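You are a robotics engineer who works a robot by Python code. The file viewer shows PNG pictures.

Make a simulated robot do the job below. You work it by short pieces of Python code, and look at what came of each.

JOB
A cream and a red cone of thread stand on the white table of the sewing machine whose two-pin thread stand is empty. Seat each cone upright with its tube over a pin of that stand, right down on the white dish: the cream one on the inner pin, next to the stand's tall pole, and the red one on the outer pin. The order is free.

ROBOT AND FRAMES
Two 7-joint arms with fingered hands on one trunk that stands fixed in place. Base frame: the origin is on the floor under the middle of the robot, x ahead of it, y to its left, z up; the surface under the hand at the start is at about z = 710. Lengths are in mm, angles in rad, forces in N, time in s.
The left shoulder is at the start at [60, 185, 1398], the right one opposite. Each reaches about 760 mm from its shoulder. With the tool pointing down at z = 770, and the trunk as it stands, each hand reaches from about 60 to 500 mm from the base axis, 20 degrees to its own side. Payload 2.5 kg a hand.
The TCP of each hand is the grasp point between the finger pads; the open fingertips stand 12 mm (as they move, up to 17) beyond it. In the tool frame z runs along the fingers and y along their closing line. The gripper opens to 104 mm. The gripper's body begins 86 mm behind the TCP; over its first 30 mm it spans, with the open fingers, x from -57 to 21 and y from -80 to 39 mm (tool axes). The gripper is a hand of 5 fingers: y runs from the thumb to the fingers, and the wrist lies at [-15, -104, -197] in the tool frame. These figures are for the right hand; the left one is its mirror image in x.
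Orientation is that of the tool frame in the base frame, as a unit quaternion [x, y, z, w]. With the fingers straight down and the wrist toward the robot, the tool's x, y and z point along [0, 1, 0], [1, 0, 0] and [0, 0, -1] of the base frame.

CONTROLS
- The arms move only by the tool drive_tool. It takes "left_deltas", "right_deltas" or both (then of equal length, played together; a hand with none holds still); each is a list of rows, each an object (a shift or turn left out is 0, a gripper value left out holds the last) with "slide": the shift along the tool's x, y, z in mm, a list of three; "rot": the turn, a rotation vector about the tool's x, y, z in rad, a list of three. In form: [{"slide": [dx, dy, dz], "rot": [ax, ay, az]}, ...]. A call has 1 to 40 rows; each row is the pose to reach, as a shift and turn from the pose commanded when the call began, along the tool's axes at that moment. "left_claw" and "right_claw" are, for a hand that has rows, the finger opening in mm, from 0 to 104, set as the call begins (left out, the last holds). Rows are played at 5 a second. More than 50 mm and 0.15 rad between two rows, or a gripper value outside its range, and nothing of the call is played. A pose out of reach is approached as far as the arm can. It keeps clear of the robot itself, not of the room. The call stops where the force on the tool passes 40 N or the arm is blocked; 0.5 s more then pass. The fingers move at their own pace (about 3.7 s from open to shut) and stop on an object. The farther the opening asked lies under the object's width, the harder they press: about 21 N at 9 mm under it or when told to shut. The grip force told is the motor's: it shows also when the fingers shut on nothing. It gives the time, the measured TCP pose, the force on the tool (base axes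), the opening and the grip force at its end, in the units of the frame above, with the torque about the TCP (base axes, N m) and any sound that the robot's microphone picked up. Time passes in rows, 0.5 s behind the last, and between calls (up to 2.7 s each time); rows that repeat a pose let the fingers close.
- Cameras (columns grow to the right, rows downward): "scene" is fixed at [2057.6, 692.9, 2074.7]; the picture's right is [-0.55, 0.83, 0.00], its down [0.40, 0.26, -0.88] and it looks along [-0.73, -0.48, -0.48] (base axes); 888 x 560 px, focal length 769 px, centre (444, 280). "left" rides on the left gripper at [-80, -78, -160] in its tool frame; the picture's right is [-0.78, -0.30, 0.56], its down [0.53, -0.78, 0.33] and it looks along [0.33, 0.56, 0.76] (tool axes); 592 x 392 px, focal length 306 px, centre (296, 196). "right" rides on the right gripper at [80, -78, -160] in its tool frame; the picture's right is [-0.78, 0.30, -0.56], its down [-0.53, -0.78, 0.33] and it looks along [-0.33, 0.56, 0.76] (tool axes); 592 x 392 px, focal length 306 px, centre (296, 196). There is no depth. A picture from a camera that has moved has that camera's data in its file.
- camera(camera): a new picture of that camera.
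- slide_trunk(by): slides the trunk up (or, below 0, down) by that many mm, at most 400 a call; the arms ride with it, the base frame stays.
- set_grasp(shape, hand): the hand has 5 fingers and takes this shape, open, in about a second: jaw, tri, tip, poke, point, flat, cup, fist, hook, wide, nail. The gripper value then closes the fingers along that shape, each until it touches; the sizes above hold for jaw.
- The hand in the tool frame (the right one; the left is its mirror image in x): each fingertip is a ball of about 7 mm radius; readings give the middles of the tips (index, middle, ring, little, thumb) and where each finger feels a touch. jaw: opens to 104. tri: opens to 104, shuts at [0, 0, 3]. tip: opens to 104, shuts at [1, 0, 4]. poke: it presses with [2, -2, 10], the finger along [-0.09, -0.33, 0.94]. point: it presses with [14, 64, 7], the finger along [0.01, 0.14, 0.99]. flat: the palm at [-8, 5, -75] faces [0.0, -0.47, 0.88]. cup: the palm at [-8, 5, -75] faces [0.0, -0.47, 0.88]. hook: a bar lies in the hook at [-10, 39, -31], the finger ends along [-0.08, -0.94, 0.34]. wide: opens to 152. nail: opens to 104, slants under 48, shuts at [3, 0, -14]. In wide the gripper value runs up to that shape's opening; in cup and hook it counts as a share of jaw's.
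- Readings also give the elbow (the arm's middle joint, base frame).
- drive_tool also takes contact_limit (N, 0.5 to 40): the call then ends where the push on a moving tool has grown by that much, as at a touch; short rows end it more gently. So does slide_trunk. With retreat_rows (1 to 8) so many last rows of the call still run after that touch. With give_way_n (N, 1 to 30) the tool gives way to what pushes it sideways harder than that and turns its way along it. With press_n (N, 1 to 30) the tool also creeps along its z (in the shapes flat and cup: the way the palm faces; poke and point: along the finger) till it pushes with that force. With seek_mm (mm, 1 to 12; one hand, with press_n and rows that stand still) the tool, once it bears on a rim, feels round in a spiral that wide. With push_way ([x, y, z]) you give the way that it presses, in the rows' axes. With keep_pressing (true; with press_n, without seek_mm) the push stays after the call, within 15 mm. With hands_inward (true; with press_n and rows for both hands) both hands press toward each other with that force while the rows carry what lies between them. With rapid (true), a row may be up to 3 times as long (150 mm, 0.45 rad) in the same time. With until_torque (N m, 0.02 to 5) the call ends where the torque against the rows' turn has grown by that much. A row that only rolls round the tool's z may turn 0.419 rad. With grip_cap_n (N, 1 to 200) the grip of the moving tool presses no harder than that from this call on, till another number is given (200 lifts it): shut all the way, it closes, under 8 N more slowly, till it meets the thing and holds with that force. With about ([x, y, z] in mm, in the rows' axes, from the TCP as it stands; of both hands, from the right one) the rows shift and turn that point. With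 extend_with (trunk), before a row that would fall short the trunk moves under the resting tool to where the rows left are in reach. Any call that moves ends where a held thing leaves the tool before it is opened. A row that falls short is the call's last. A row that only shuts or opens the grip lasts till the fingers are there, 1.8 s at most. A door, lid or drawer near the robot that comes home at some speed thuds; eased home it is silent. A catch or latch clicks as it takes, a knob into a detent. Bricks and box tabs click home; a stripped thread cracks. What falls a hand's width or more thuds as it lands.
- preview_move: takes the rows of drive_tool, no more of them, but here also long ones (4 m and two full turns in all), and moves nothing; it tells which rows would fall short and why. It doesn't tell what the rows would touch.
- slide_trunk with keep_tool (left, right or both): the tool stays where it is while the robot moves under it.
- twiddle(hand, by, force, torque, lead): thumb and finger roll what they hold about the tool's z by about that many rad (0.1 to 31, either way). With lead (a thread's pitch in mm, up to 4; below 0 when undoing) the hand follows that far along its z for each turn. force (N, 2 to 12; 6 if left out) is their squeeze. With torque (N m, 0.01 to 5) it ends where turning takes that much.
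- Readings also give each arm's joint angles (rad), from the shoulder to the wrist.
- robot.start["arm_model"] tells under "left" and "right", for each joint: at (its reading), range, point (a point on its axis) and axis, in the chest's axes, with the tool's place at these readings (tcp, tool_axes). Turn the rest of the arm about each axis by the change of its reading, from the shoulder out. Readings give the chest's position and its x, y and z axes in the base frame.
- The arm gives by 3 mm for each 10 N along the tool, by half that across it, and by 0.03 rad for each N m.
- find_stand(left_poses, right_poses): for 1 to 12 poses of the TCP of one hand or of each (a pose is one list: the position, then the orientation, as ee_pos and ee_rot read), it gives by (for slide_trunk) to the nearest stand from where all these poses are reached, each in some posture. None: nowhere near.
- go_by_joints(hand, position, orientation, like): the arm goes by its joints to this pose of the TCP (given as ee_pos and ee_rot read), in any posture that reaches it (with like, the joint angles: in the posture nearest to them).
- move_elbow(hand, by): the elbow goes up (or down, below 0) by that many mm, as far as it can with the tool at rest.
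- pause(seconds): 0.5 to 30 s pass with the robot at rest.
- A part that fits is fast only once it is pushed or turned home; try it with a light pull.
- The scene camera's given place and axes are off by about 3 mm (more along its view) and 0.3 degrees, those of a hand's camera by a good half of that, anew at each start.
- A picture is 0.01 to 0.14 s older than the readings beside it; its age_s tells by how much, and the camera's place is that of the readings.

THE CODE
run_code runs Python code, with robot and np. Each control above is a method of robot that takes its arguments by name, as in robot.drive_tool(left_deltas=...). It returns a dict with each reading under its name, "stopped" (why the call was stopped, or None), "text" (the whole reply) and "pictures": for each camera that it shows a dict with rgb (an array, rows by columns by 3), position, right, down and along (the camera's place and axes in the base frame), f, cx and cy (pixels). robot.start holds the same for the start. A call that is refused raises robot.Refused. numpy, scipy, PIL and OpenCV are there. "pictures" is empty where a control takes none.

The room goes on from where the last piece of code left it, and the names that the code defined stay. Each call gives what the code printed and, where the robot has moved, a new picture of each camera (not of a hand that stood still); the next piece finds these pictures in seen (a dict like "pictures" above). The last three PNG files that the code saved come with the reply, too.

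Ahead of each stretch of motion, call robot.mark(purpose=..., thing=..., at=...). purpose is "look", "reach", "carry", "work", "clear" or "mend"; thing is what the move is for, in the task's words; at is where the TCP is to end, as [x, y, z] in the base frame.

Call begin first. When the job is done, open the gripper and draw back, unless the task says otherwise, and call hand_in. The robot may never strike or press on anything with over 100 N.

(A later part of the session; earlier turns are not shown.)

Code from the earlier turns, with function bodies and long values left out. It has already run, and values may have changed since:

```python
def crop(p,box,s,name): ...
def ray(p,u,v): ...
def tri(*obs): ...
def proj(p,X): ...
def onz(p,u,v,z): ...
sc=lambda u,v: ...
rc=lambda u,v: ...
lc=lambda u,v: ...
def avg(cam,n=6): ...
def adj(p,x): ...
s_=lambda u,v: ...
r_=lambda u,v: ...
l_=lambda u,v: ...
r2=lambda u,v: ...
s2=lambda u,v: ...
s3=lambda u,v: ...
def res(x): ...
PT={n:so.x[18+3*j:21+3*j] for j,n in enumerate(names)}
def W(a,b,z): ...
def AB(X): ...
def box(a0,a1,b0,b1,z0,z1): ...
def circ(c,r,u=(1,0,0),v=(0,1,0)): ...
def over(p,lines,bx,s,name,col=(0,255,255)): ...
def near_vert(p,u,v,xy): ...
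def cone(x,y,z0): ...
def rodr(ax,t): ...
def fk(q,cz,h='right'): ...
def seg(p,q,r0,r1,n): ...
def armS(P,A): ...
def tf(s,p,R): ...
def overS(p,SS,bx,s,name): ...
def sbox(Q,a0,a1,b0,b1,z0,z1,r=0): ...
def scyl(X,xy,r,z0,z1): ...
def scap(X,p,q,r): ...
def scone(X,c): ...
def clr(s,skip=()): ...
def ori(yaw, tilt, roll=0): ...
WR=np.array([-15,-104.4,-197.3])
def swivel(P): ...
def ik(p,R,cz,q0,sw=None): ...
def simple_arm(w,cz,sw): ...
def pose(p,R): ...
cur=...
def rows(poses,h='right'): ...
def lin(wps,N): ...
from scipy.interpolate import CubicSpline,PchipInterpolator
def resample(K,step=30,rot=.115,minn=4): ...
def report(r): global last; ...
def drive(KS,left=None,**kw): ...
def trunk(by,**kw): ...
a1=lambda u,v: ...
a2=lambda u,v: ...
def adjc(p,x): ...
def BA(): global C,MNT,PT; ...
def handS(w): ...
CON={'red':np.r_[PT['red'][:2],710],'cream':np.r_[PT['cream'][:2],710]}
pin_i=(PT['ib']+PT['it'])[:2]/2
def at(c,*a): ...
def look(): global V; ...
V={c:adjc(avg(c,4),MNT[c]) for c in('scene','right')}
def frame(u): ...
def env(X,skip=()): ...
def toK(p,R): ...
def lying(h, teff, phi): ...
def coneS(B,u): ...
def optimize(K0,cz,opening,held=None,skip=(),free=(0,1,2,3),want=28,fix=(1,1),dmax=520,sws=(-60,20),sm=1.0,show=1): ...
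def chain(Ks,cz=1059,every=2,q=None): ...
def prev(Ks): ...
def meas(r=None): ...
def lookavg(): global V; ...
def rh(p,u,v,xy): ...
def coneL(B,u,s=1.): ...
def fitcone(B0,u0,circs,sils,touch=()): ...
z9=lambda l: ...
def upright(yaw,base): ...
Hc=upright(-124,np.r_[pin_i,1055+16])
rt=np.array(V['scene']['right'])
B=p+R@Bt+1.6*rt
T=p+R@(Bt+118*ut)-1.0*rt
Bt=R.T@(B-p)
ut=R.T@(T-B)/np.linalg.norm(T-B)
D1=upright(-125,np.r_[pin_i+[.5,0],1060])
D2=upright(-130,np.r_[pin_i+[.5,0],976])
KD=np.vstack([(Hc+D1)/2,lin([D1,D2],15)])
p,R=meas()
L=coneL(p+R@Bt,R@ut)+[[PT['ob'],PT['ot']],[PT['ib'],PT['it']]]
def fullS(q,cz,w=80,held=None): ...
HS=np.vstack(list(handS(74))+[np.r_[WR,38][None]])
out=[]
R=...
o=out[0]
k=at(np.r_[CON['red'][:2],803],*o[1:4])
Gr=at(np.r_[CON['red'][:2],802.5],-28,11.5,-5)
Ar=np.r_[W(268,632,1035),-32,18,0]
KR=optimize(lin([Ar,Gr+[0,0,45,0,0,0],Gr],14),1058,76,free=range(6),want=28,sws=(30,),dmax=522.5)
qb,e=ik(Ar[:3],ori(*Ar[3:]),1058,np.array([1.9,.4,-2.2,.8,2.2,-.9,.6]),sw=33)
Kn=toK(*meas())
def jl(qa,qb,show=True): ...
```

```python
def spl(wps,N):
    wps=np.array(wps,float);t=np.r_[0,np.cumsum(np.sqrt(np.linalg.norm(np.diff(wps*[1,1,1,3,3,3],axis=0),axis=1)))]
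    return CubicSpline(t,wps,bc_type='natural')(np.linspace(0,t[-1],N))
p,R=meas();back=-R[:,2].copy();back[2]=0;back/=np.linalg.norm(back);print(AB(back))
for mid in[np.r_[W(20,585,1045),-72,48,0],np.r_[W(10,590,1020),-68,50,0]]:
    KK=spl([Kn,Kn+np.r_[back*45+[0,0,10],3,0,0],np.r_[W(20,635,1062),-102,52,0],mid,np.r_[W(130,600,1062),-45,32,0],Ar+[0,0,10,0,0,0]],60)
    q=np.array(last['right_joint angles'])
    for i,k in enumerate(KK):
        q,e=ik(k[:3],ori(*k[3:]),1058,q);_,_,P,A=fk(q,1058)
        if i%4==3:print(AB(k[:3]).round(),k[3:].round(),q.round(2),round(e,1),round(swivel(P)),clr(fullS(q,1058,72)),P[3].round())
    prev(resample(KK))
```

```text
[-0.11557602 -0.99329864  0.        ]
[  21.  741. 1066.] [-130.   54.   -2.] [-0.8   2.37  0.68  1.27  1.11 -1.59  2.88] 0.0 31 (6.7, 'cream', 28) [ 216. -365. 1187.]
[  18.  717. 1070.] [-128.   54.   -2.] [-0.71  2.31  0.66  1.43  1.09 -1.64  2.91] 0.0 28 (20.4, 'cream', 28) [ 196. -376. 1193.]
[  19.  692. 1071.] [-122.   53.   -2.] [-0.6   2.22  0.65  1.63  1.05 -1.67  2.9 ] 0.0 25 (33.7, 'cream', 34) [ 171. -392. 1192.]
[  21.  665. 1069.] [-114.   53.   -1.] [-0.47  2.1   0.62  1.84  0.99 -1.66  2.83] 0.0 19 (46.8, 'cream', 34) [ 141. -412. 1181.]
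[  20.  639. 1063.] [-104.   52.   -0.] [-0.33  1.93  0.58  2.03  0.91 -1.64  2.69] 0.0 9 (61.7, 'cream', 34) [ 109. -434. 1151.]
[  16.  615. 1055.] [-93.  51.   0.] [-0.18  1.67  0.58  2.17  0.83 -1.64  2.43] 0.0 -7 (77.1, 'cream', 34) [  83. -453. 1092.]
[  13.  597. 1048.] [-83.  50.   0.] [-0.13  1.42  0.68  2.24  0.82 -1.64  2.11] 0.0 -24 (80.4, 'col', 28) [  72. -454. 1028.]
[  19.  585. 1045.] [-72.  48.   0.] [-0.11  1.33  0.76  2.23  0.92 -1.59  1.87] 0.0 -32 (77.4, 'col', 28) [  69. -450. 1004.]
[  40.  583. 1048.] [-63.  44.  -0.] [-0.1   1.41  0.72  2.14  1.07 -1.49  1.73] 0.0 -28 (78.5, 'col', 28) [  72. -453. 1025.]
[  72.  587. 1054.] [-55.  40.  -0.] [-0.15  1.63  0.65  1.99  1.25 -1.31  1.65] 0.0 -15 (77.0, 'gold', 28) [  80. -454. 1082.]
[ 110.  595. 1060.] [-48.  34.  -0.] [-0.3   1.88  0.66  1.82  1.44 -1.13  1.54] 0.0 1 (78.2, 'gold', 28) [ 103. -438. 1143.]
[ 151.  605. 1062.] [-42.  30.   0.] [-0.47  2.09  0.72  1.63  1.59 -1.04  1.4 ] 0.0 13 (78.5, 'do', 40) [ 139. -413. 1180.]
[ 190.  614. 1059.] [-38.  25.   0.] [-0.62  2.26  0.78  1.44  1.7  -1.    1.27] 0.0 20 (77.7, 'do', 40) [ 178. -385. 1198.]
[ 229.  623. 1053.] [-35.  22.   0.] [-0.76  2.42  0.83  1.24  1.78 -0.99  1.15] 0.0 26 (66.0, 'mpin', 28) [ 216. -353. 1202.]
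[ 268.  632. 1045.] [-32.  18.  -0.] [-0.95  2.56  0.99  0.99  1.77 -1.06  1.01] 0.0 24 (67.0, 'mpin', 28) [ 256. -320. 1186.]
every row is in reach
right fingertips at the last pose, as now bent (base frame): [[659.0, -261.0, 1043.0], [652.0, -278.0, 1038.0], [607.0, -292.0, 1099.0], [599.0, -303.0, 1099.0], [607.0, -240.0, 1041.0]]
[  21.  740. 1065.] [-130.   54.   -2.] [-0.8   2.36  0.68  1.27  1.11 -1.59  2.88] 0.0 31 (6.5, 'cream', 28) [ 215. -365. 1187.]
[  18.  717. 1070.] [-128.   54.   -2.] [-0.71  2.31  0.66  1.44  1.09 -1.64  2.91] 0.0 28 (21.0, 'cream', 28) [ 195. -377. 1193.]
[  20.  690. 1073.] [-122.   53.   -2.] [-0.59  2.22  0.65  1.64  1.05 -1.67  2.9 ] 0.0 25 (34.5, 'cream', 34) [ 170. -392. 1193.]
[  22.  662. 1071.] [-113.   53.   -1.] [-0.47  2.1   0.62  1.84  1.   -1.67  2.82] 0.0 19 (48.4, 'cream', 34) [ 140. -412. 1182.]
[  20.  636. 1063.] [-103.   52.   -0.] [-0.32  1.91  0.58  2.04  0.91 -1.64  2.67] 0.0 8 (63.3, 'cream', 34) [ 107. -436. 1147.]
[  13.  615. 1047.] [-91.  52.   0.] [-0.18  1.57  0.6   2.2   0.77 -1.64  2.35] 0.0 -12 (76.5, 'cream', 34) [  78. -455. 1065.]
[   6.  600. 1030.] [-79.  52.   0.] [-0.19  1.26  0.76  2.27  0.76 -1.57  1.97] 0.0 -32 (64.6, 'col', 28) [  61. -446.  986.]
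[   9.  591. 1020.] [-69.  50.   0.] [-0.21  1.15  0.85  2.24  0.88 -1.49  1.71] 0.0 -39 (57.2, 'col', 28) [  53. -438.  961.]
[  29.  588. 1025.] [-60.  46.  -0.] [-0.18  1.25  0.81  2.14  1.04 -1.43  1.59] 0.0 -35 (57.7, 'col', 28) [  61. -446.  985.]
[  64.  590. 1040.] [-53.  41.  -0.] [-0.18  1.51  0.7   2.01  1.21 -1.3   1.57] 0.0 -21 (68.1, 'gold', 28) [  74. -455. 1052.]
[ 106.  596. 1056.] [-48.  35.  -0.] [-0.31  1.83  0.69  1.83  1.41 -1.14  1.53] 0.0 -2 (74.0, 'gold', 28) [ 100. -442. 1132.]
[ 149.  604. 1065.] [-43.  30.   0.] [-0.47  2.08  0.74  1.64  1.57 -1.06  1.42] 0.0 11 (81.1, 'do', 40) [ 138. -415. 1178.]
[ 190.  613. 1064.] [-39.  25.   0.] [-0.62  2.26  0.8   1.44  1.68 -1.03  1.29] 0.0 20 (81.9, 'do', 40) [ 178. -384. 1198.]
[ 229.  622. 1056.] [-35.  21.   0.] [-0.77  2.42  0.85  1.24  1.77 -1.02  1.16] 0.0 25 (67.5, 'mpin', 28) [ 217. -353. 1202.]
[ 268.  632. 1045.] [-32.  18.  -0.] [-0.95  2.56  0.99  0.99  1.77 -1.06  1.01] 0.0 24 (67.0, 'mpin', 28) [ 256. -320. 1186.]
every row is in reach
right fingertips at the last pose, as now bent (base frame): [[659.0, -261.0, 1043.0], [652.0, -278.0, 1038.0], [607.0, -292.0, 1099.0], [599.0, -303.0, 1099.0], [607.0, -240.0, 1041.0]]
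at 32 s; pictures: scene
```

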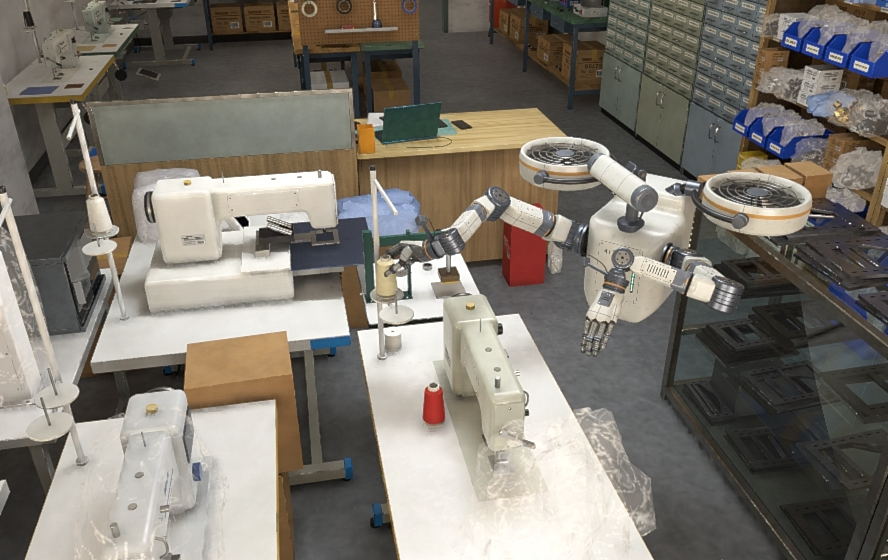

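```python
res_=[]
for mid in[np.r_[W(20,585,1060),-72,48,0],np.r_[W(20,600,1075),-75,54,0],np.r_[W(10,590,1090),-65,60,0]]:
    KK=spl([Kn,Kn+np.r_[back*45+[0,0,10],3,0,0],np.r_[W(20,640,1072),-104,54,0],mid],30)
    q=np.array(last['right_joint angles'])
    for k in KK:q,e=ik(k[:3],ori(*k[3:]),1058,q)
    print('mid',AB(mid[:3]),mid[3:],q.round(2))
    for f in(.2,.35,.5,.7,1.):
        E=mid*(1-f)+(Ar+[0,0,25,0,0,0])*f
        for sw in(-50,-35,-20,0):
            q2_,e=ik(E[:3],ori(*E[3:]),1058,np.array([1.4,1,-.9,1.6,1.2,-1.4,1.4]),sw=sw)
            print('   ',f,sw,q2_.round(2),round(e,1),[float(x) for x in jl(q,q2_,False)],[float(x) for x in jl(q2_,qb,False)])
```

```text
mid [  20.  585. 1060.] [-72.  48.   0.] [-0.07  1.37  0.75  2.2   0.97 -1.6   1.86]
    0.2 -50 [ 0.82  1.07  0.03  2.03  0.79 -1.85  1.55] 0.0 [76.1, 17.0, -12.0] [-26.9, 157.0, -77.0]
    0.2 -35 [ 0.85  1.28 -0.15  2.03  0.95 -1.67  1.69] 0.0 [81.7, 7.0, -6.0] [-27.5, 141.0, -85.0]
    0.2 -20 [ 1.42  1.48 -0.85  2.03  1.08 -1.48  1.81] 0.0 [80.8, 11.0, -1.0] [-8.4, 95.0, -68.0]
    0.2 0 [ 2.96  1.46 -2.48  2.03  1.16 -1.36  1.88] 0.6 [79.3, 50.0, -1.0] [44.5, 32.0, 0.0]
    0.35 -50 [ 1.03  0.98 -0.19  1.88  0.77 -1.84  1.43] 0.0 [63.1, 30.0, -22.0] [-12.1, 138.0, -65.0]
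    0.35 -35 [ 1.17  1.18 -0.47  1.88  0.95 -1.68  1.58] 0.0 [70.9, 18.0, -16.0] [-5.7, 116.0, -68.0]
    0.35 -20 [ 1.65  1.33 -1.09  1.88  1.1  -1.5   1.69] 0.0 [69.2, 15.0, -12.0] [-5.0, 76.0, -52.0]
    0.35 0 [ 2.75  1.28 -2.37  1.88  1.28 -1.23  1.8 ] 0.0 [62.2, 71.0, -16.0] [53.0, 20.0, 0.0]
    0.5 -50 [ 1.19  0.89 -0.34  1.72  0.75 -1.82  1.31] 0.0 [46.5, 44.0, -34.0] [6.7, 119.0, -52.0]
    0.5 -35 [ 1.36  1.06 -0.66  1.72  0.94 -1.67  1.44] 0.0 [59.3, 33.0, -29.0] [8.7, 97.0, -53.0]
    0.5 -20 [ 1.71  1.18 -1.15  1.72  1.11 -1.5   1.55] 0.0 [57.1, 27.0, -27.0] [-3.9, 66.0, -42.0]
    0.5 0 [ 2.4   1.18 -2.02  1.72  1.32 -1.25  1.64] 0.0 [49.0, 61.0, -31.0] [51.8, 16.0, -6.0]
    0.7 -50 [ 1.36  0.74 -0.5   1.46  0.72 -1.78  1.12] 0.0 [22.9, 66.0, -52.0] [31.4, 96.0, -31.0]
    0.7 -35 [ 1.51  0.87 -0.8   1.46  0.93 -1.65  1.24] 0.0 [28.5, 55.0, -49.0] [17.9, 73.0, -33.0]
    0.7 -20 [ 1.75  0.97 -1.19  1.46  1.12 -1.49  1.34] 0.0 [39.5, 49.0, -49.0] [13.5, 50.0, -27.0]
    0.7 0 [ 2.16  0.99 -1.79  1.46  1.36 -1.27  1.41] 0.0 [26.6, 70.0, -56.0] [41.5, 20.0, -9.0]
    1.0 -50 [ 1.6   0.47 -0.65  0.93  0.66 -1.62  0.79] 0.0 [-14.2, 110.0, -87.0] [55.9, 72.0, 0.0]
    1.0 -35 [ 1.69  0.55 -0.93  0.93  0.9  -1.54  0.87] 0.0 [-10.4, 100.0, -90.0] [55.5, 51.0, 0.0]
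    1.0 -20 [ 1.81  0.6  -1.23  0.93  1.12 -1.44  0.94] 0.0 [4.3, 97.0, -96.0] [56.1, 33.0, 0.0]
    1.0 0 [ 2.    0.62 -1.65  0.93  1.42 -1.28  0.99] 0.0 [-9.6, 114.0, -108.0] [59.0, 14.0, 0.0]
mid [  20.  600. 1075.] [-75.  54.   0.] [-0.07  1.36  0.75  2.18  0.9  -1.54  1.94]
    0.2 -50 [ 0.8   1.08  0.05  2.02  0.77 -1.78  1.6 ] 0.0 [64.8, 17.0, -11.0] [-24.5, 153.0, -75.0]
    0.2 -35 [ 0.82  1.29 -0.12  2.02  0.92 -1.61  1.75] 0.0 [71.2, 7.0, -5.0] [-21.8, 137.0, -84.0]
    0.2 -20 [ 1.39  1.5  -0.83  2.02  1.05 -1.43  1.87] 0.0 [75.9, 11.0, 0.0] [-9.3, 92.0, -67.0]
    0.2 0 [ 2.96  1.48 -2.47  2.02  1.11 -1.32  1.94] 0.6 [75.9, 51.0, 0.0] [39.6, 31.0, 0.0]
    0.35 -50 [ 1.02  1.   -0.17  1.87  0.77 -1.79  1.48] 0.0 [54.4, 30.0, -20.0] [-9.6, 134.0, -63.0]
    0.35 -35 [ 1.16  1.2  -0.46  1.87  0.94 -1.63  1.62] 0.0 [64.6, 18.0, -14.0] [0.4, 111.0, -66.0]
    0.35 -20 [ 1.66  1.35 -1.1   1.87  1.08 -1.45  1.73] 0.0 [76.5, 13.0, -9.0] [-1.6, 71.0, -48.0]
    0.35 0 [ 2.79  1.29 -2.42  1.87  1.26 -1.18  1.85] 0.0 [70.0, 75.0, -13.0] [47.6, 22.0, 0.0]
    0.5 -50 [ 1.19  0.9  -0.34  1.71  0.76 -1.78  1.34] 0.0 [43.3, 46.0, -31.0] [10.3, 116.0, -49.0]
    0.5 -35 [ 1.36  1.07 -0.66  1.71  0.94 -1.63  1.48] 0.0 [56.0, 34.0, -26.0] [7.1, 92.0, -51.0]
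    0.5 -20 [ 1.72  1.19 -1.16  1.71  1.11 -1.46  1.58] 0.0 [63.9, 26.0, -23.0] [1.5, 62.0, -39.0]
    0.5 0 [ 2.42  1.18 -2.05  1.71  1.31 -1.21  1.68] 0.0 [56.9, 61.0, -29.0] [54.0, 15.0, -3.0]
    0.7 -50 [ 1.37  0.75 -0.5   1.45  0.73 -1.75  1.14] 0.0 [19.3, 70.0, -50.0] [32.4, 94.0, -29.0]
    0.7 -35 [ 1.52  0.88 -0.81  1.45  0.93 -1.62  1.26] 0.0 [26.7, 58.0, -47.0] [20.4, 70.0, -31.0]
    0.7 -20 [ 1.76  0.98 -1.2   1.45  1.13 -1.47  1.35] 0.0 [33.6, 51.0, -46.0] [17.3, 47.0, -25.0]
    0.7 0 [ 2.17  0.99 -1.81  1.45  1.37 -1.25  1.43] 0.0 [32.3, 67.0, -53.0] [44.8, 18.0, -7.0]
    1.0 -50 [ 1.6   0.47 -0.65  0.93  0.66 -1.62  0.79] 0.0 [-13.6, 116.0, -86.0] [55.9, 72.0, 0.0]
    1.0 -35 [ 1.69  0.55 -0.93  0.93  0.9  -1.54  0.87] 0.0 [-13.4, 107.0, -89.0] [55.5, 51.0, 0.0]
    1.0 -20 [ 1.81  0.6  -1.23  0.93  1.12 -1.44  0.94] 0.0 [-2.4, 103.0, -95.0] [56.1, 33.0, 0.0]
    1.0 0 [ 2.    0.62 -1.65  0.93  1.42 -1.28  0.99] 0.0 [-3.6, 114.0, -107.0] [59.0, 14.0, 0.0]
mid [  10.  590. 1090.] [-65.  60.   0.] [-0.05  1.18  0.91  2.16  1.03 -1.46  1.66]
    0.2 -50 [ 2.96  1.66 -2.34  2.02  1.17 -1.28  1.7 ] 1.0 [82.4, 89.0, 0.0] [39.6, 35.0, 0.0]
    0.2 -35 [ 2.96  1.66 -2.34  2.02  1.17 -1.28  1.7 ] 0.4 [82.3, 89.0, -0.0] [39.6, 35.0, 0.0]
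    0.2 -20 [ 1.84  1.63 -1.28  2.02  1.21 -1.2   1.74] 0.0 [82.3, 70.0, 0.0] [20.3, 54.0, -37.0]
    0.2 0 [ 0.65  1.88 -0.3   2.02  1.34 -0.92  1.84] 0.0 [82.3, 54.0, 0.0] [-17.4, 117.0, -103.0]
    0.35 -50 [ 0.92  1.08 -0.06  1.88  0.93 -1.66  1.42] 0.0 [74.4, 14.0, -7.0] [-10.6, 139.0, -62.0]
    0.35 -35 [ 1.02  1.28 -0.31  1.88  1.08 -1.48  1.54] 0.0 [83.1, 8.0, 0.0] [-5.5, 115.0, -66.0]
    0.35 -20 [ 1.73  1.45 -1.17  1.88  1.22 -1.29  1.63] 0.0 [83.1, 43.0, 0.0] [6.8, 61.0, -40.0]
    0.35 0 [ 2.96  1.38 -2.53  1.88  1.33 -1.1   1.69] 0.3 [83.1, 112.0, -0.0] [39.4, 35.0, 0.0]
    0.5 -50 [ 1.15  0.97 -0.29  1.72  0.88 -1.7   1.3 ] 0.0 [65.3, 28.0, -17.0] [8.2, 119.0, -49.0]
    0.5 -35 [ 1.33  1.14 -0.62  1.72  1.05 -1.54  1.42] 0.0 [77.4, 12.0, -7.0] [11.0, 93.0, -50.0]
    0.5 -20 [ 1.75  1.26 -1.19  1.72  1.21 -1.35  1.5 ] 0.0 [77.4, 31.0, -0.0] [7.0, 57.0, -34.0]
    0.5 0 [ 2.58  1.23 -2.21  1.72  1.41 -1.09  1.58] 0.0 [77.4, 104.0, -2.0] [59.7, 14.0, 0.0]
    0.7 -50 [ 1.36  0.78 -0.48  1.47  0.8  -1.72  1.12] 0.0 [38.9, 53.0, -35.0] [32.4, 96.0, -29.0]
    0.7 -35 [ 1.51  0.92 -0.8   1.47  1.   -1.58  1.23] 0.0 [51.2, 35.0, -26.0] [20.8, 71.0, -31.0]
    0.7 -20 [ 1.77  1.02 -1.21  1.47  1.19 -1.42  1.31] 0.0 [68.5, 33.0, -20.0] [18.3, 46.0, -24.0]
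    0.7 0 [ 2.21  1.03 -1.85  1.47  1.43 -1.19  1.37] 0.0 [46.7, 83.0, -23.0] [48.2, 15.0, -4.0]
    1.0 -50 [ 1.6   0.47 -0.65  0.93  0.66 -1.62  0.79] 0.0 [-10.7, 102.0, -71.0] [55.9, 72.0, 0.0]
    1.0 -35 [ 1.69  0.55 -0.93  0.93  0.9  -1.54  0.87] 0.0 [-1.7, 86.0, -69.0] [55.5, 51.0, 0.0]
    1.0 -20 [ 1.81  0.6  -1.23  0.93  1.12 -1.44  0.94] 0.0 [18.2, 77.0, -69.0] [56.1, 33.0, 0.0]
    1.0 0 [ 2.    0.62 -1.65  0.93  1.42 -1.28  0.99] 0.0 [-3.3, 104.0, -76.0] [59.0, 14.0, 0.0]
at 32 s; pictures: none, as the robot has not moved
```

```python
mid=np.r_[W(20,600,1078),-75,54,0]
KK=spl([Kn,Kn+np.r_[back*45+[1.5,1.5,10],3,0,0],np.r_[W(20,645,1075),-106,54,0],mid],30)
HS=np.vstack(handS(76));print([clr(tf(HS,k[:3],ori(*k[3:])))[:2] for k in KK[::2]])
robot.mark(purpose='clear',thing='cream cone of thread',at=[float(x) for x in mid[:3]])
r=drive([Kn],right_claw=74)
if r['right_grip_width']>68 and not r['stopped']:
    r=drive(resample(KK,step=24))
lookavg();crop(V['scene'],(350,235,430,335),10,'c.png');over(V['right'],coneL(CON['cream'],np.array([0,0,1.])),(0,0,592,392),2,'a.png')
```

```text
[(2.6, 'cream'), (8.4, 'cream'), (12.6, 'cream'), (20.0, 'cream'), (26.2, 'cream'), (32.6, 'cream'), (39.5, 'cream'), (46.5, 'cream'), (53.2, 'cream'), (59.2, 'cream'), (64.3, 'cream'), (68.5, 'cream'), (72.3, 'cream'), (76.0, 'cream'), (79.7, 'cream')]
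t 33.5 stopped None pos [552.1, -519.0, 1060.6] cmd [ 552.1 -518.9 1060.9] roterr [-0.  0. -0.]
 F [0.0, 0.3, -0.3] T [0.01, 0.03, 0.03] w 74.1 gf 0.1 tips [[9.1, 43.6, 3.5], [-8.0, 43.8, 3.8], [-25.3, -7.2, -56.6], [-36.2, -8.3, -63.2], [-0.3, -46.1, 2.2]]
 q [-0.86, 2.396, 0.682, 1.162, 1.115, -1.539, 2.85] elbow [224.4, -359.5, 1181.7] sw 32 d 465 chest [0.7, -0.0, 1057.0] left [420.2, 72.2, 960.8]
  {'left_mean force': [-0.12, 0.07, -0.16], 'right_mean force': [0.03, 0.01, 0.18], "right joints allow a turn about the tool's z of": [0.524, -1.92]}
t 36.5 stopped None pos [436.2, -411.7, 1078.3] cmd [ 438.4 -410.1 1078. ] roterr [-0.006 -0.007  0.004]
 F [0.5, -0.5, 0.0] T [0.0, 0.04, -0.03] w 74.2 gf 0.0 tips [[9.1, 43.6, 3.5], [-8.0, 43.8, 3.8], [-24.5, -6.7, -56.0], [-34.9, -8.0, -62.1], [-0.3, -46.1, 2.2]]
 q [0.014, 1.337, 0.693, 2.183, 0.89, -1.566, 1.899] elbow [76.7, -450.7, 1008.8] sw -35 d 280 chest [0.7, -0.0, 1057.0] left [420.2, 72.2, 960.8]
  {"right joints allow a turn about the tool's z of": [1.571, -4.189]}
at 36 s; pictures: scene, right, c.png, a.png
```

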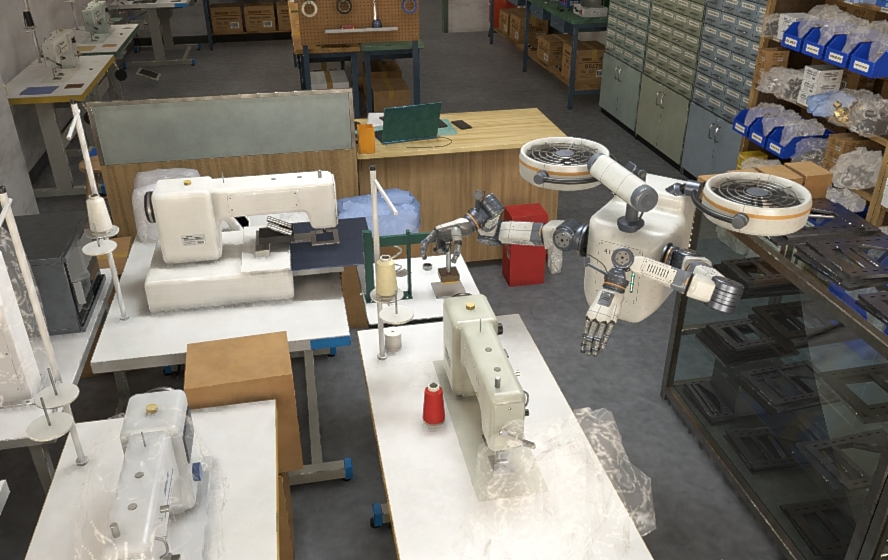

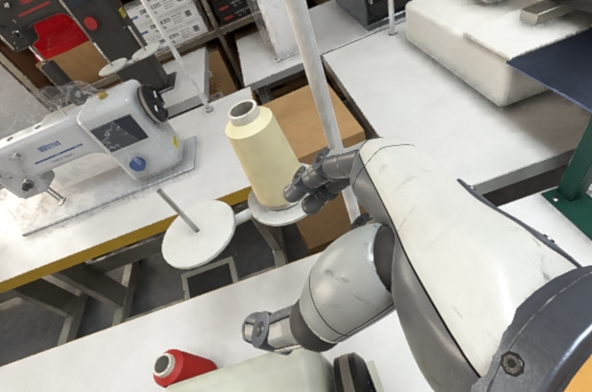

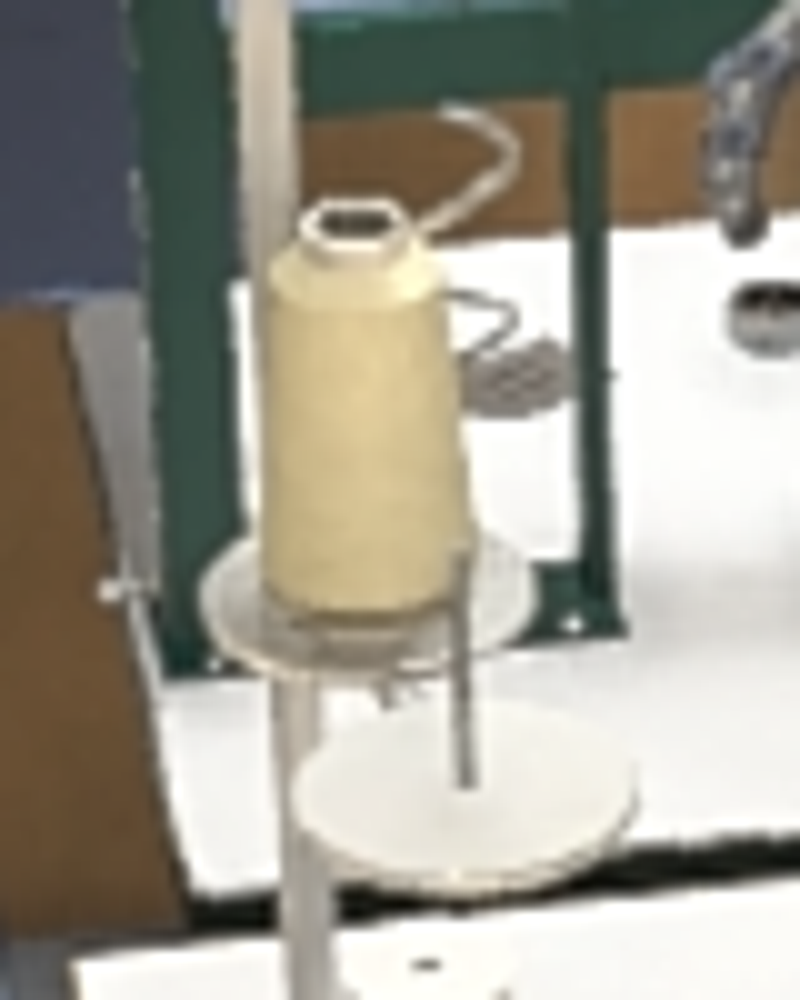

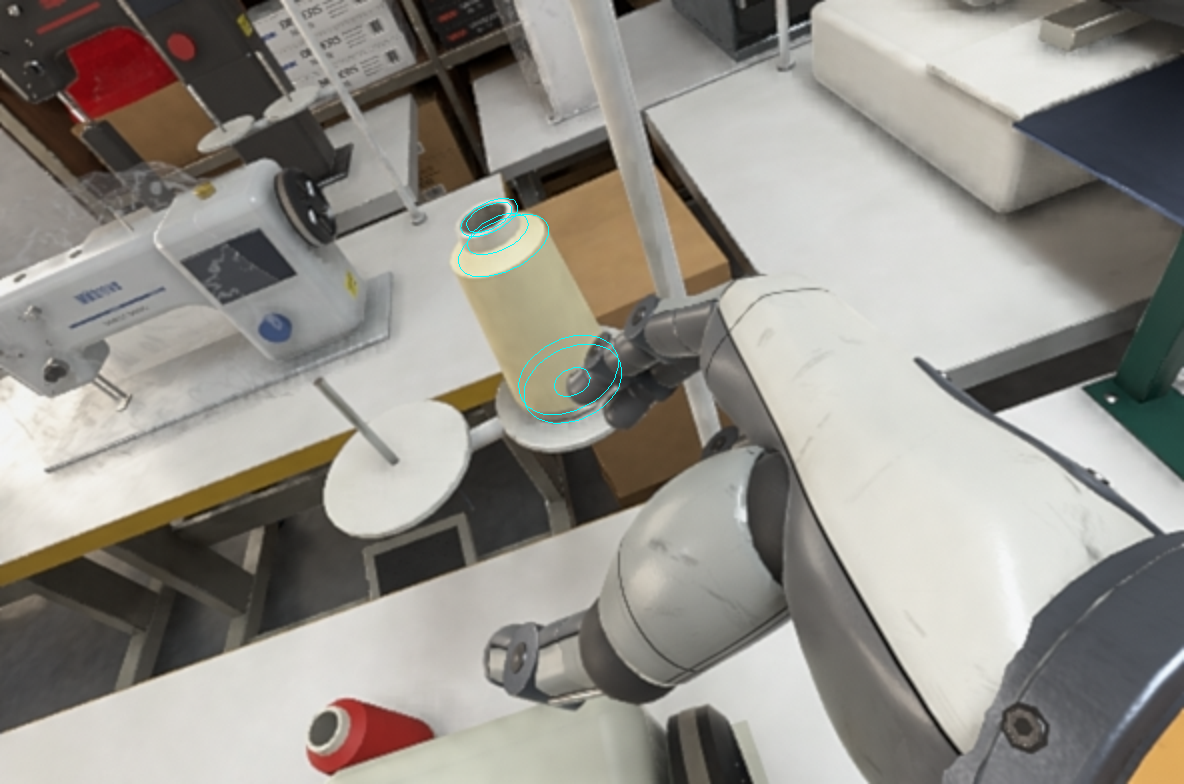

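```python
qn=np.array(last['right_joint angles']);cand={}
for f in(.5,.6,.7):
    for sw in(-5,5,15):
        E=mid*(1-f)+(Ar+[0,0,55,0,0,0])*f
        qe,e=ik(E[:3],ori(*E[3:]),1058,np.array([2.2,1.1,-1.9,1.6,1.3,-1.2,1.6]),sw=sw)
        KE=spl([E,(E+KR[1])/2+np.r_[W(14,0,16),0,0,0],KR[2],KR[5],KR[8],KR[11],KR[13]],30);q=qe;cm=99
        for k in KE:
            q,e2=ik(k[:3],ori(*k[3:]),1058,q)
        print(f,sw,qe.round(2),[float(x) for x in jl(qn,qe,False)],'end',q.round(2),round(swivel(fk(q,1058)[2])),clr(armS(*fk(q,1058)[2:])));cand[f,sw]=(E,qe)
```

```text
0.5 -5 [ 2.31  1.18 -1.86  1.67  1.3  -1.29  1.63] [69.4, 52.0, -28.0] end [ 1.54  0.43 -1.84  0.53  1.59 -0.84  0.74] 15 (13.1, 'gold', 11)
0.5 5 [ 2.59  1.12 -2.23  1.67  1.4  -1.17  1.66] [57.2, 88.0, -33.0] end [ 1.59  0.41 -2.07  0.53  1.81 -0.79  0.73] 27 (17.5, 'marm', 14)
0.5 15 [ 2.77  1.03 -2.51  1.67  1.51 -1.04  1.68] [36.5, 133.0, -42.0] end [ 1.62  0.39 -2.22  0.53  1.95 -0.75  0.71] 35 (17.6, 'marm', 14)
0.6 -5 [ 2.2   1.08 -1.75  1.54  1.33 -1.31  1.51] [58.4, 57.0, -40.0] end [ 1.52  0.43 -1.76  0.53  1.52 -0.86  0.74] 11 (11.3, 'gold', 11)
0.6 5 [ 2.43  1.04 -2.07  1.54  1.44 -1.19  1.53] [47.4, 86.0, -46.0] end [ 1.57  0.42 -1.98  0.53  1.73 -0.81  0.74] 23 (16.5, 'gold', 11)
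0.6 15 [ 2.6   0.96 -2.35  1.54  1.56 -1.07  1.54] [35.0, 125.0, -54.0] end [ 1.61  0.4  -2.15  0.53  1.89 -0.77  0.72] 32 (17.6, 'marm', 14)
0.7 -5 [ 2.12  0.96 -1.67  1.39  1.35 -1.33  1.38] [46.8, 67.0, -54.0] end [ 1.5   0.44 -1.71  0.53  1.48 -0.88  0.74] 8 (10.0, 'gold', 11)
0.7 5 [ 2.31  0.94 -1.96  1.39  1.47 -1.22  1.4 ] [32.1, 90.0, -60.0] end [ 1.56  0.42 -1.92  0.53  1.67 -0.82  0.74] 19 (15.0, 'gold', 11)
0.7 15 [ 2.46  0.88 -2.22  1.39  1.6  -1.1   1.4 ] [26.0, 124.0, -68.0] end [ 1.6   0.41 -2.1   0.53  1.84 -0.78  0.73] 29 (17.5, 'marm', 14)
at 36 s; pictures: none, as the robot has not moved
```

```python
E,qe=cand[.5,5]
robot.mark(purpose='reach',thing='red cone of thread',at=[float(x) for x in Gr[:3]])
ps=pose(E[:3],ori(*E[3:]))
r=robot.go_by_joints(hand='right',position=ps[:3],orientation=ps[3:],like=[float(x) for x in qe])
cur['right']=(E[:3],ori(*E[3:]));report(r)
lookavg()
L=box(44,196,462,596,710,960)[1:2]+box(180,540,482,576,850,958)[1:2]+coneL(CON['red'],np.array([0,0,1.]))+[[PT['ob'],PT['ot']],[PT['mpb'],PT['mpt']]]
over(V['right'],L,(0,0,592,392),2,'a.png')
```

```text
t 41.8 stopped None pos [536.4, -333.7, 1084.5] cmd [ 537.4 -333.8 1084. ] roterr [ 0.004 -0.002 -0.001]
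 F [0.9, 0.6, 0.5] T [-0.01, -0.01, 0.02] w 74.2 gf 0.0 tips [[9.1, 43.6, 3.5], [-8.0, 43.8, 3.8], [-24.5, -6.7, -56.0], [-34.9, -8.0, -62.1], [-0.3, -46.1, 2.2]]
 q [2.499, 1.143, -2.114, 1.669, 1.37, -1.208, 1.655] elbow [147.9, -425.5, 1153.5] sw 2 d 386 chest [0.5, -0.1, 1059.7] left [420.2, 72.2, 960.8]
  {}
at 42 s; pictures: scene, right, a.png
```

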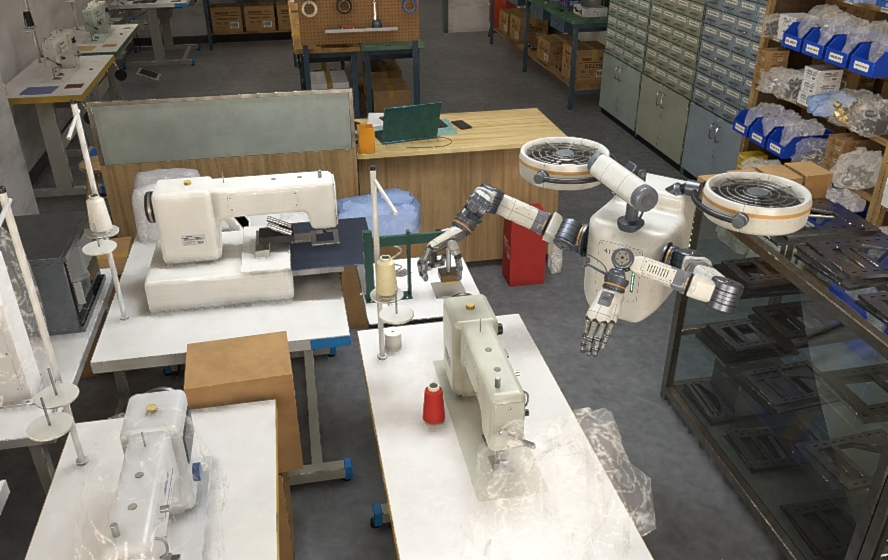

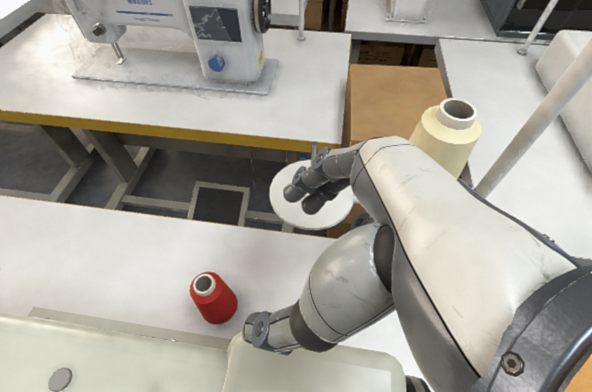

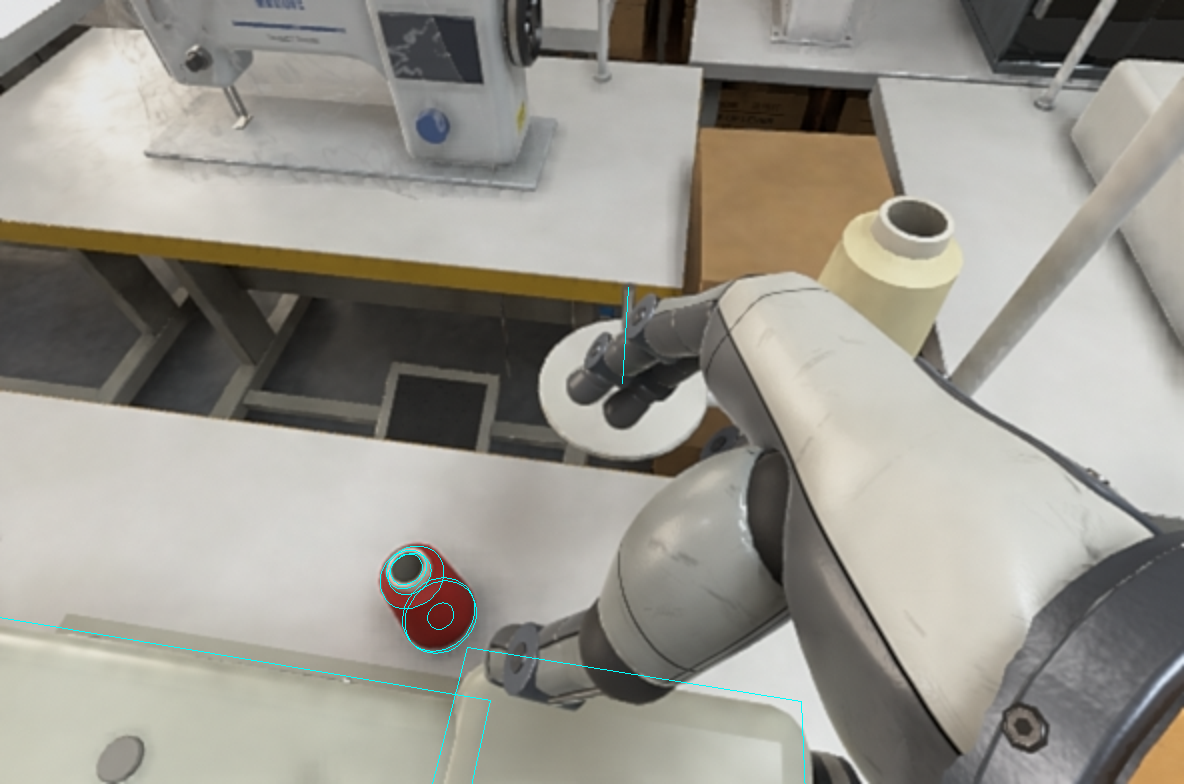

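```python
Gr=at(np.r_[CON['red'][:2],802.5],-27,10.5,-5);Gr1=Gr+np.r_[W(0,-1,45),0,0,0]
BONUS={'red':10}
KE=optimize(lin([E,np.r_[W(235,635,1045),-38,24,-2],KR[3],KR[7],Gr1],16),1059,82,free=range(6),want=32,sws=(10,),dmax=522.5);BONUS={}
chain(list(KE)+[Gr],every=4);prev(list(KE[1:])+[Gr])
r=drive(resample(KE,step=24),right_claw=82)
lookavg()
over(V['right'],coneL(CON['red'],np.array([0,0,1.])),(150,100,450,392),3,'a.png');crop(V['scene'],(380,240,580,440),5,'b.png')
print(clr(fullS(np.array(r['right_joint angles']),r['chest position'][2],82)))
```

```text
[ 144.  616. 1084.] [-54.  36.   0.] (72.1, 'po', 40) 385
[ 160.  621. 1072.] [-52.  34.  -0.] (64.8, 'po', 40) 396
[ 175.  626. 1061.] [-50.  31.  -0.] (62.3, 'po', 39) 408
[ 191.  631. 1049.] [-48.  29.  -0.] (57.4, 'do', 40) 420
[ 205.  635. 1036.] [-46.  27.  -1.] (49.3, 'do', 40) 432
[ 219.  640. 1023.] [-44.  25.  -1.] (44.8, 'do', 40) 444
[ 232.  644. 1010.] [-42.  23.  -1.] (43.7, 'do', 49) 456
[244. 649. 996.] [-40.  21.  -1.] (34.7, 'do', 49) 467
[254. 653. 981.] [-39.  19.  -2.] (28.7, 'do', 49) 477
[263. 656. 965.] [-37.  18.  -2.] (27.6, 'do', 49) 486
[269. 660. 947.] [-35.  16.  -2.] (28.2, 'marm', 28) 493
[274. 662. 929.] [-34.  15.  -3.] (30.8, 'marm', 28) 499
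[278. 664. 910.] [-32.  14.  -3.] (33.0, 'marm', 28) 505
[280. 665. 891.] [-30.  13.  -4.] (34.7, 'marm', 28) 510
[282. 666. 871.] [-29.  12.  -4.] (36.2, 'marm', 28) 515
[284. 667. 851.] [-27.  10.  -5.] (36.2, 'col', 2) 520
[ 2.5   1.15 -2.11  1.67  1.37 -1.21  1.66] 0.0 2 (221.7, 'bar')
[ 2.28  0.9  -2.12  1.39  1.48 -1.08  1.47] 0.0 14 (187.5, 'bar')
[ 2.05  0.68 -2.09  1.07  1.58 -1.01  1.21] 0.0 20 (144.2, 'mpin')
[ 1.84  0.53 -2.04  0.79  1.67 -0.94  0.94] 0.0 23 (84.7, 'mpin')
[ 1.57  0.4  -1.99  0.5   1.74 -0.81  0.69] 0.0 23 (17.1, 'gold')
every row is in reach
right fingertips at the last pose, as now bent (base frame): [[717.0, -283.0, 800.0], [709.0, -298.0, 797.0], [655.0, -301.0, 857.0], [650.0, -312.0, 861.0], [633.0, -250.0, 807.0]]
t 45.1 stopped None pos [672.7, -270.1, 851.6] cmd [ 672.9 -271.   850.9] roterr [ 0.004  0.003 -0.   ]
 F [0.2, -0.4, -0.1] T [0.0, 0.03, 0.01] w 81.6 gf 0.0 tips [[9.1, 46.6, 3.8], [-8.3, 48.3, 3.8], [-24.5, -6.7, -56.0], [-34.9, -8.0, -62.1], [0.1, -48.9, 2.7]]
 q [1.672, 0.438, -1.995, 0.574, 1.737, -0.894, 0.719] elbow [310.9, -284.5, 1078.6] sw 22 d 520 chest [0.5, -0.1, 1059.5] left [420.2, 72.2, 960.7]
  {"right joints allow a turn about the tool's z of": [0.349, -0.524]}
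(27.3, 'red', 40)
at 45 s; pictures: scene, right, a.png, b.png
```

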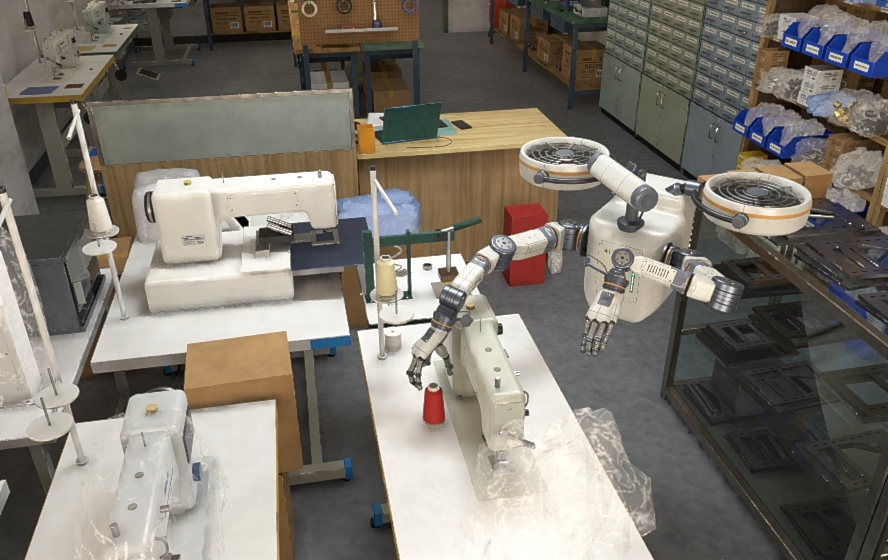

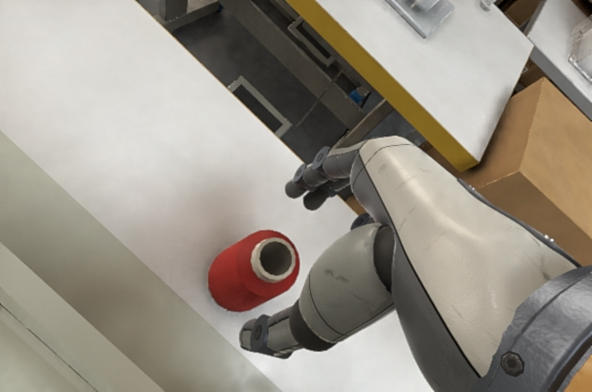

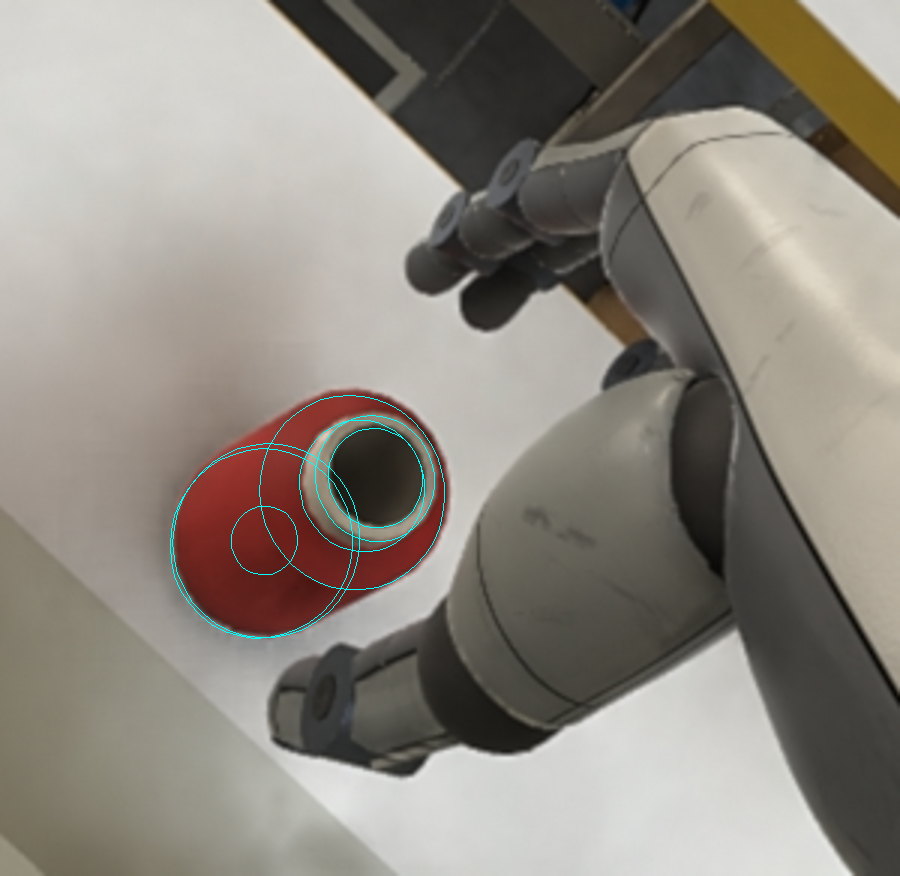

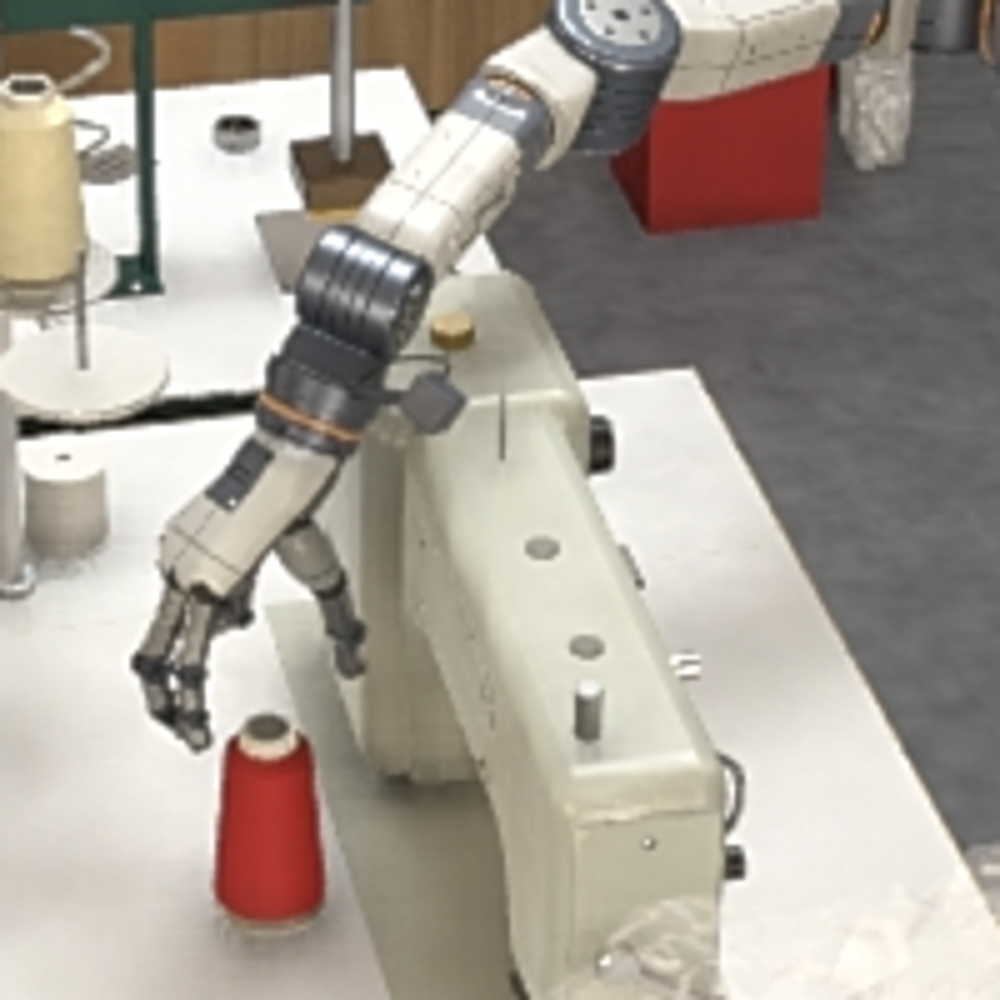

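```python
R=ori(*Gr[3:]);Gr[:2]+=1.8*R[:2,1];Gr[2]-=1
r=drive(lin([Gr1,Gr],9)[1:],contact_limit=4)
lookavg();Vr=dict(V)
# close only if the red cone still stands between the fingers
uv=proj(V['right'],CON['red']+[0,0,118]);uv2=proj(V['scene'],CON['red']+[0,0,40]);px=V['right']['rgb'][int(uv[1]),int(uv[0])];px2=V['scene']['rgb'][int(uv2[1]),int(uv2[0])].astype(int);print(px,px2)
if not r['stopped'] and px2[0]>2*px2[1] and px.max()<110:
    r=drive([Gr]*3,right_claw=25,grip_cap_n=18)
    lookavg()
over(V['right'],coneL(CON['red'],np.array([0,0,1.])),(200,120,420,360),4,'a.png');crop(V['scene'],(390,300,510,440),7,'b.png')
print(clr(fullS(np.array(r['right_joint angles']),r['chest position'][2],82),('red',)))
```

```text
t 47.4 stopped None pos [675.2, -272.2, 805.7] cmd [ 675.2 -272.5  804.9] roterr [ 0.004  0.003 -0.   ]
 F [0.0, -0.7, 0.2] T [0.0, 0.0, 0.0] w 81.6 gf 0.2 tips [[9.1, 46.6, 3.8], [-8.3, 48.3, 3.8], [-24.5, -6.7, -56.0], [-34.9, -8.0, -62.1], [0.1, -48.9, 2.7]]
 q [1.552, 0.389, -1.953, 0.459, 1.737, -0.826, 0.667] elbow [318.2, -268.9, 1043.6] sw 22 d 525 chest [0.5, -0.1, 1059.5] left [420.2, 72.2, 960.8]
  {"right joints allow a turn about the tool's z of": [0.175, -0.349]}
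[28 24 19] [172  54  46]
t 49.2 stopped None pos [675.5, -272.7, 805.9] cmd [ 675.2 -272.5  804.9] roterr [ 0.003 -0.    -0.   ]
 F [-0.6, 0.5, -0.2] T [-0.02, -0.06, 0.0] w 38.7 gf 18.3 tips [[8.9, 24.6, 3.6], [-8.6, 25.4, 4.1], [-25.2, -5.7, -64.3], [-36.5, -6.9, -69.1], [0.6, -28.9, 3.6]]
 q [1.552, 0.391, -1.955, 0.461, 1.735, -0.824, 0.668] elbow [315.7, -271.8, 1046.9] sw 22 d 525 chest [0.5, -0.1, 1059.5] left [420.2, 72.2, 960.8]
  {'left_mean force': [-0.11, 0.03, 0.06], 'right_mean force': [0.01, 0.03, -0.03], 'right_touch': [[6.8, 21.1, 4.5], [-8.1, 22.3, 4.0], None, None, [-1.0, -23.7, 2.9]], "right joints allow a turn about the tool's z of": [0.175, -0.349]}
(14.9, 'col', 0)
at 49 s; pictures: scene, right, a.png, b.png
```

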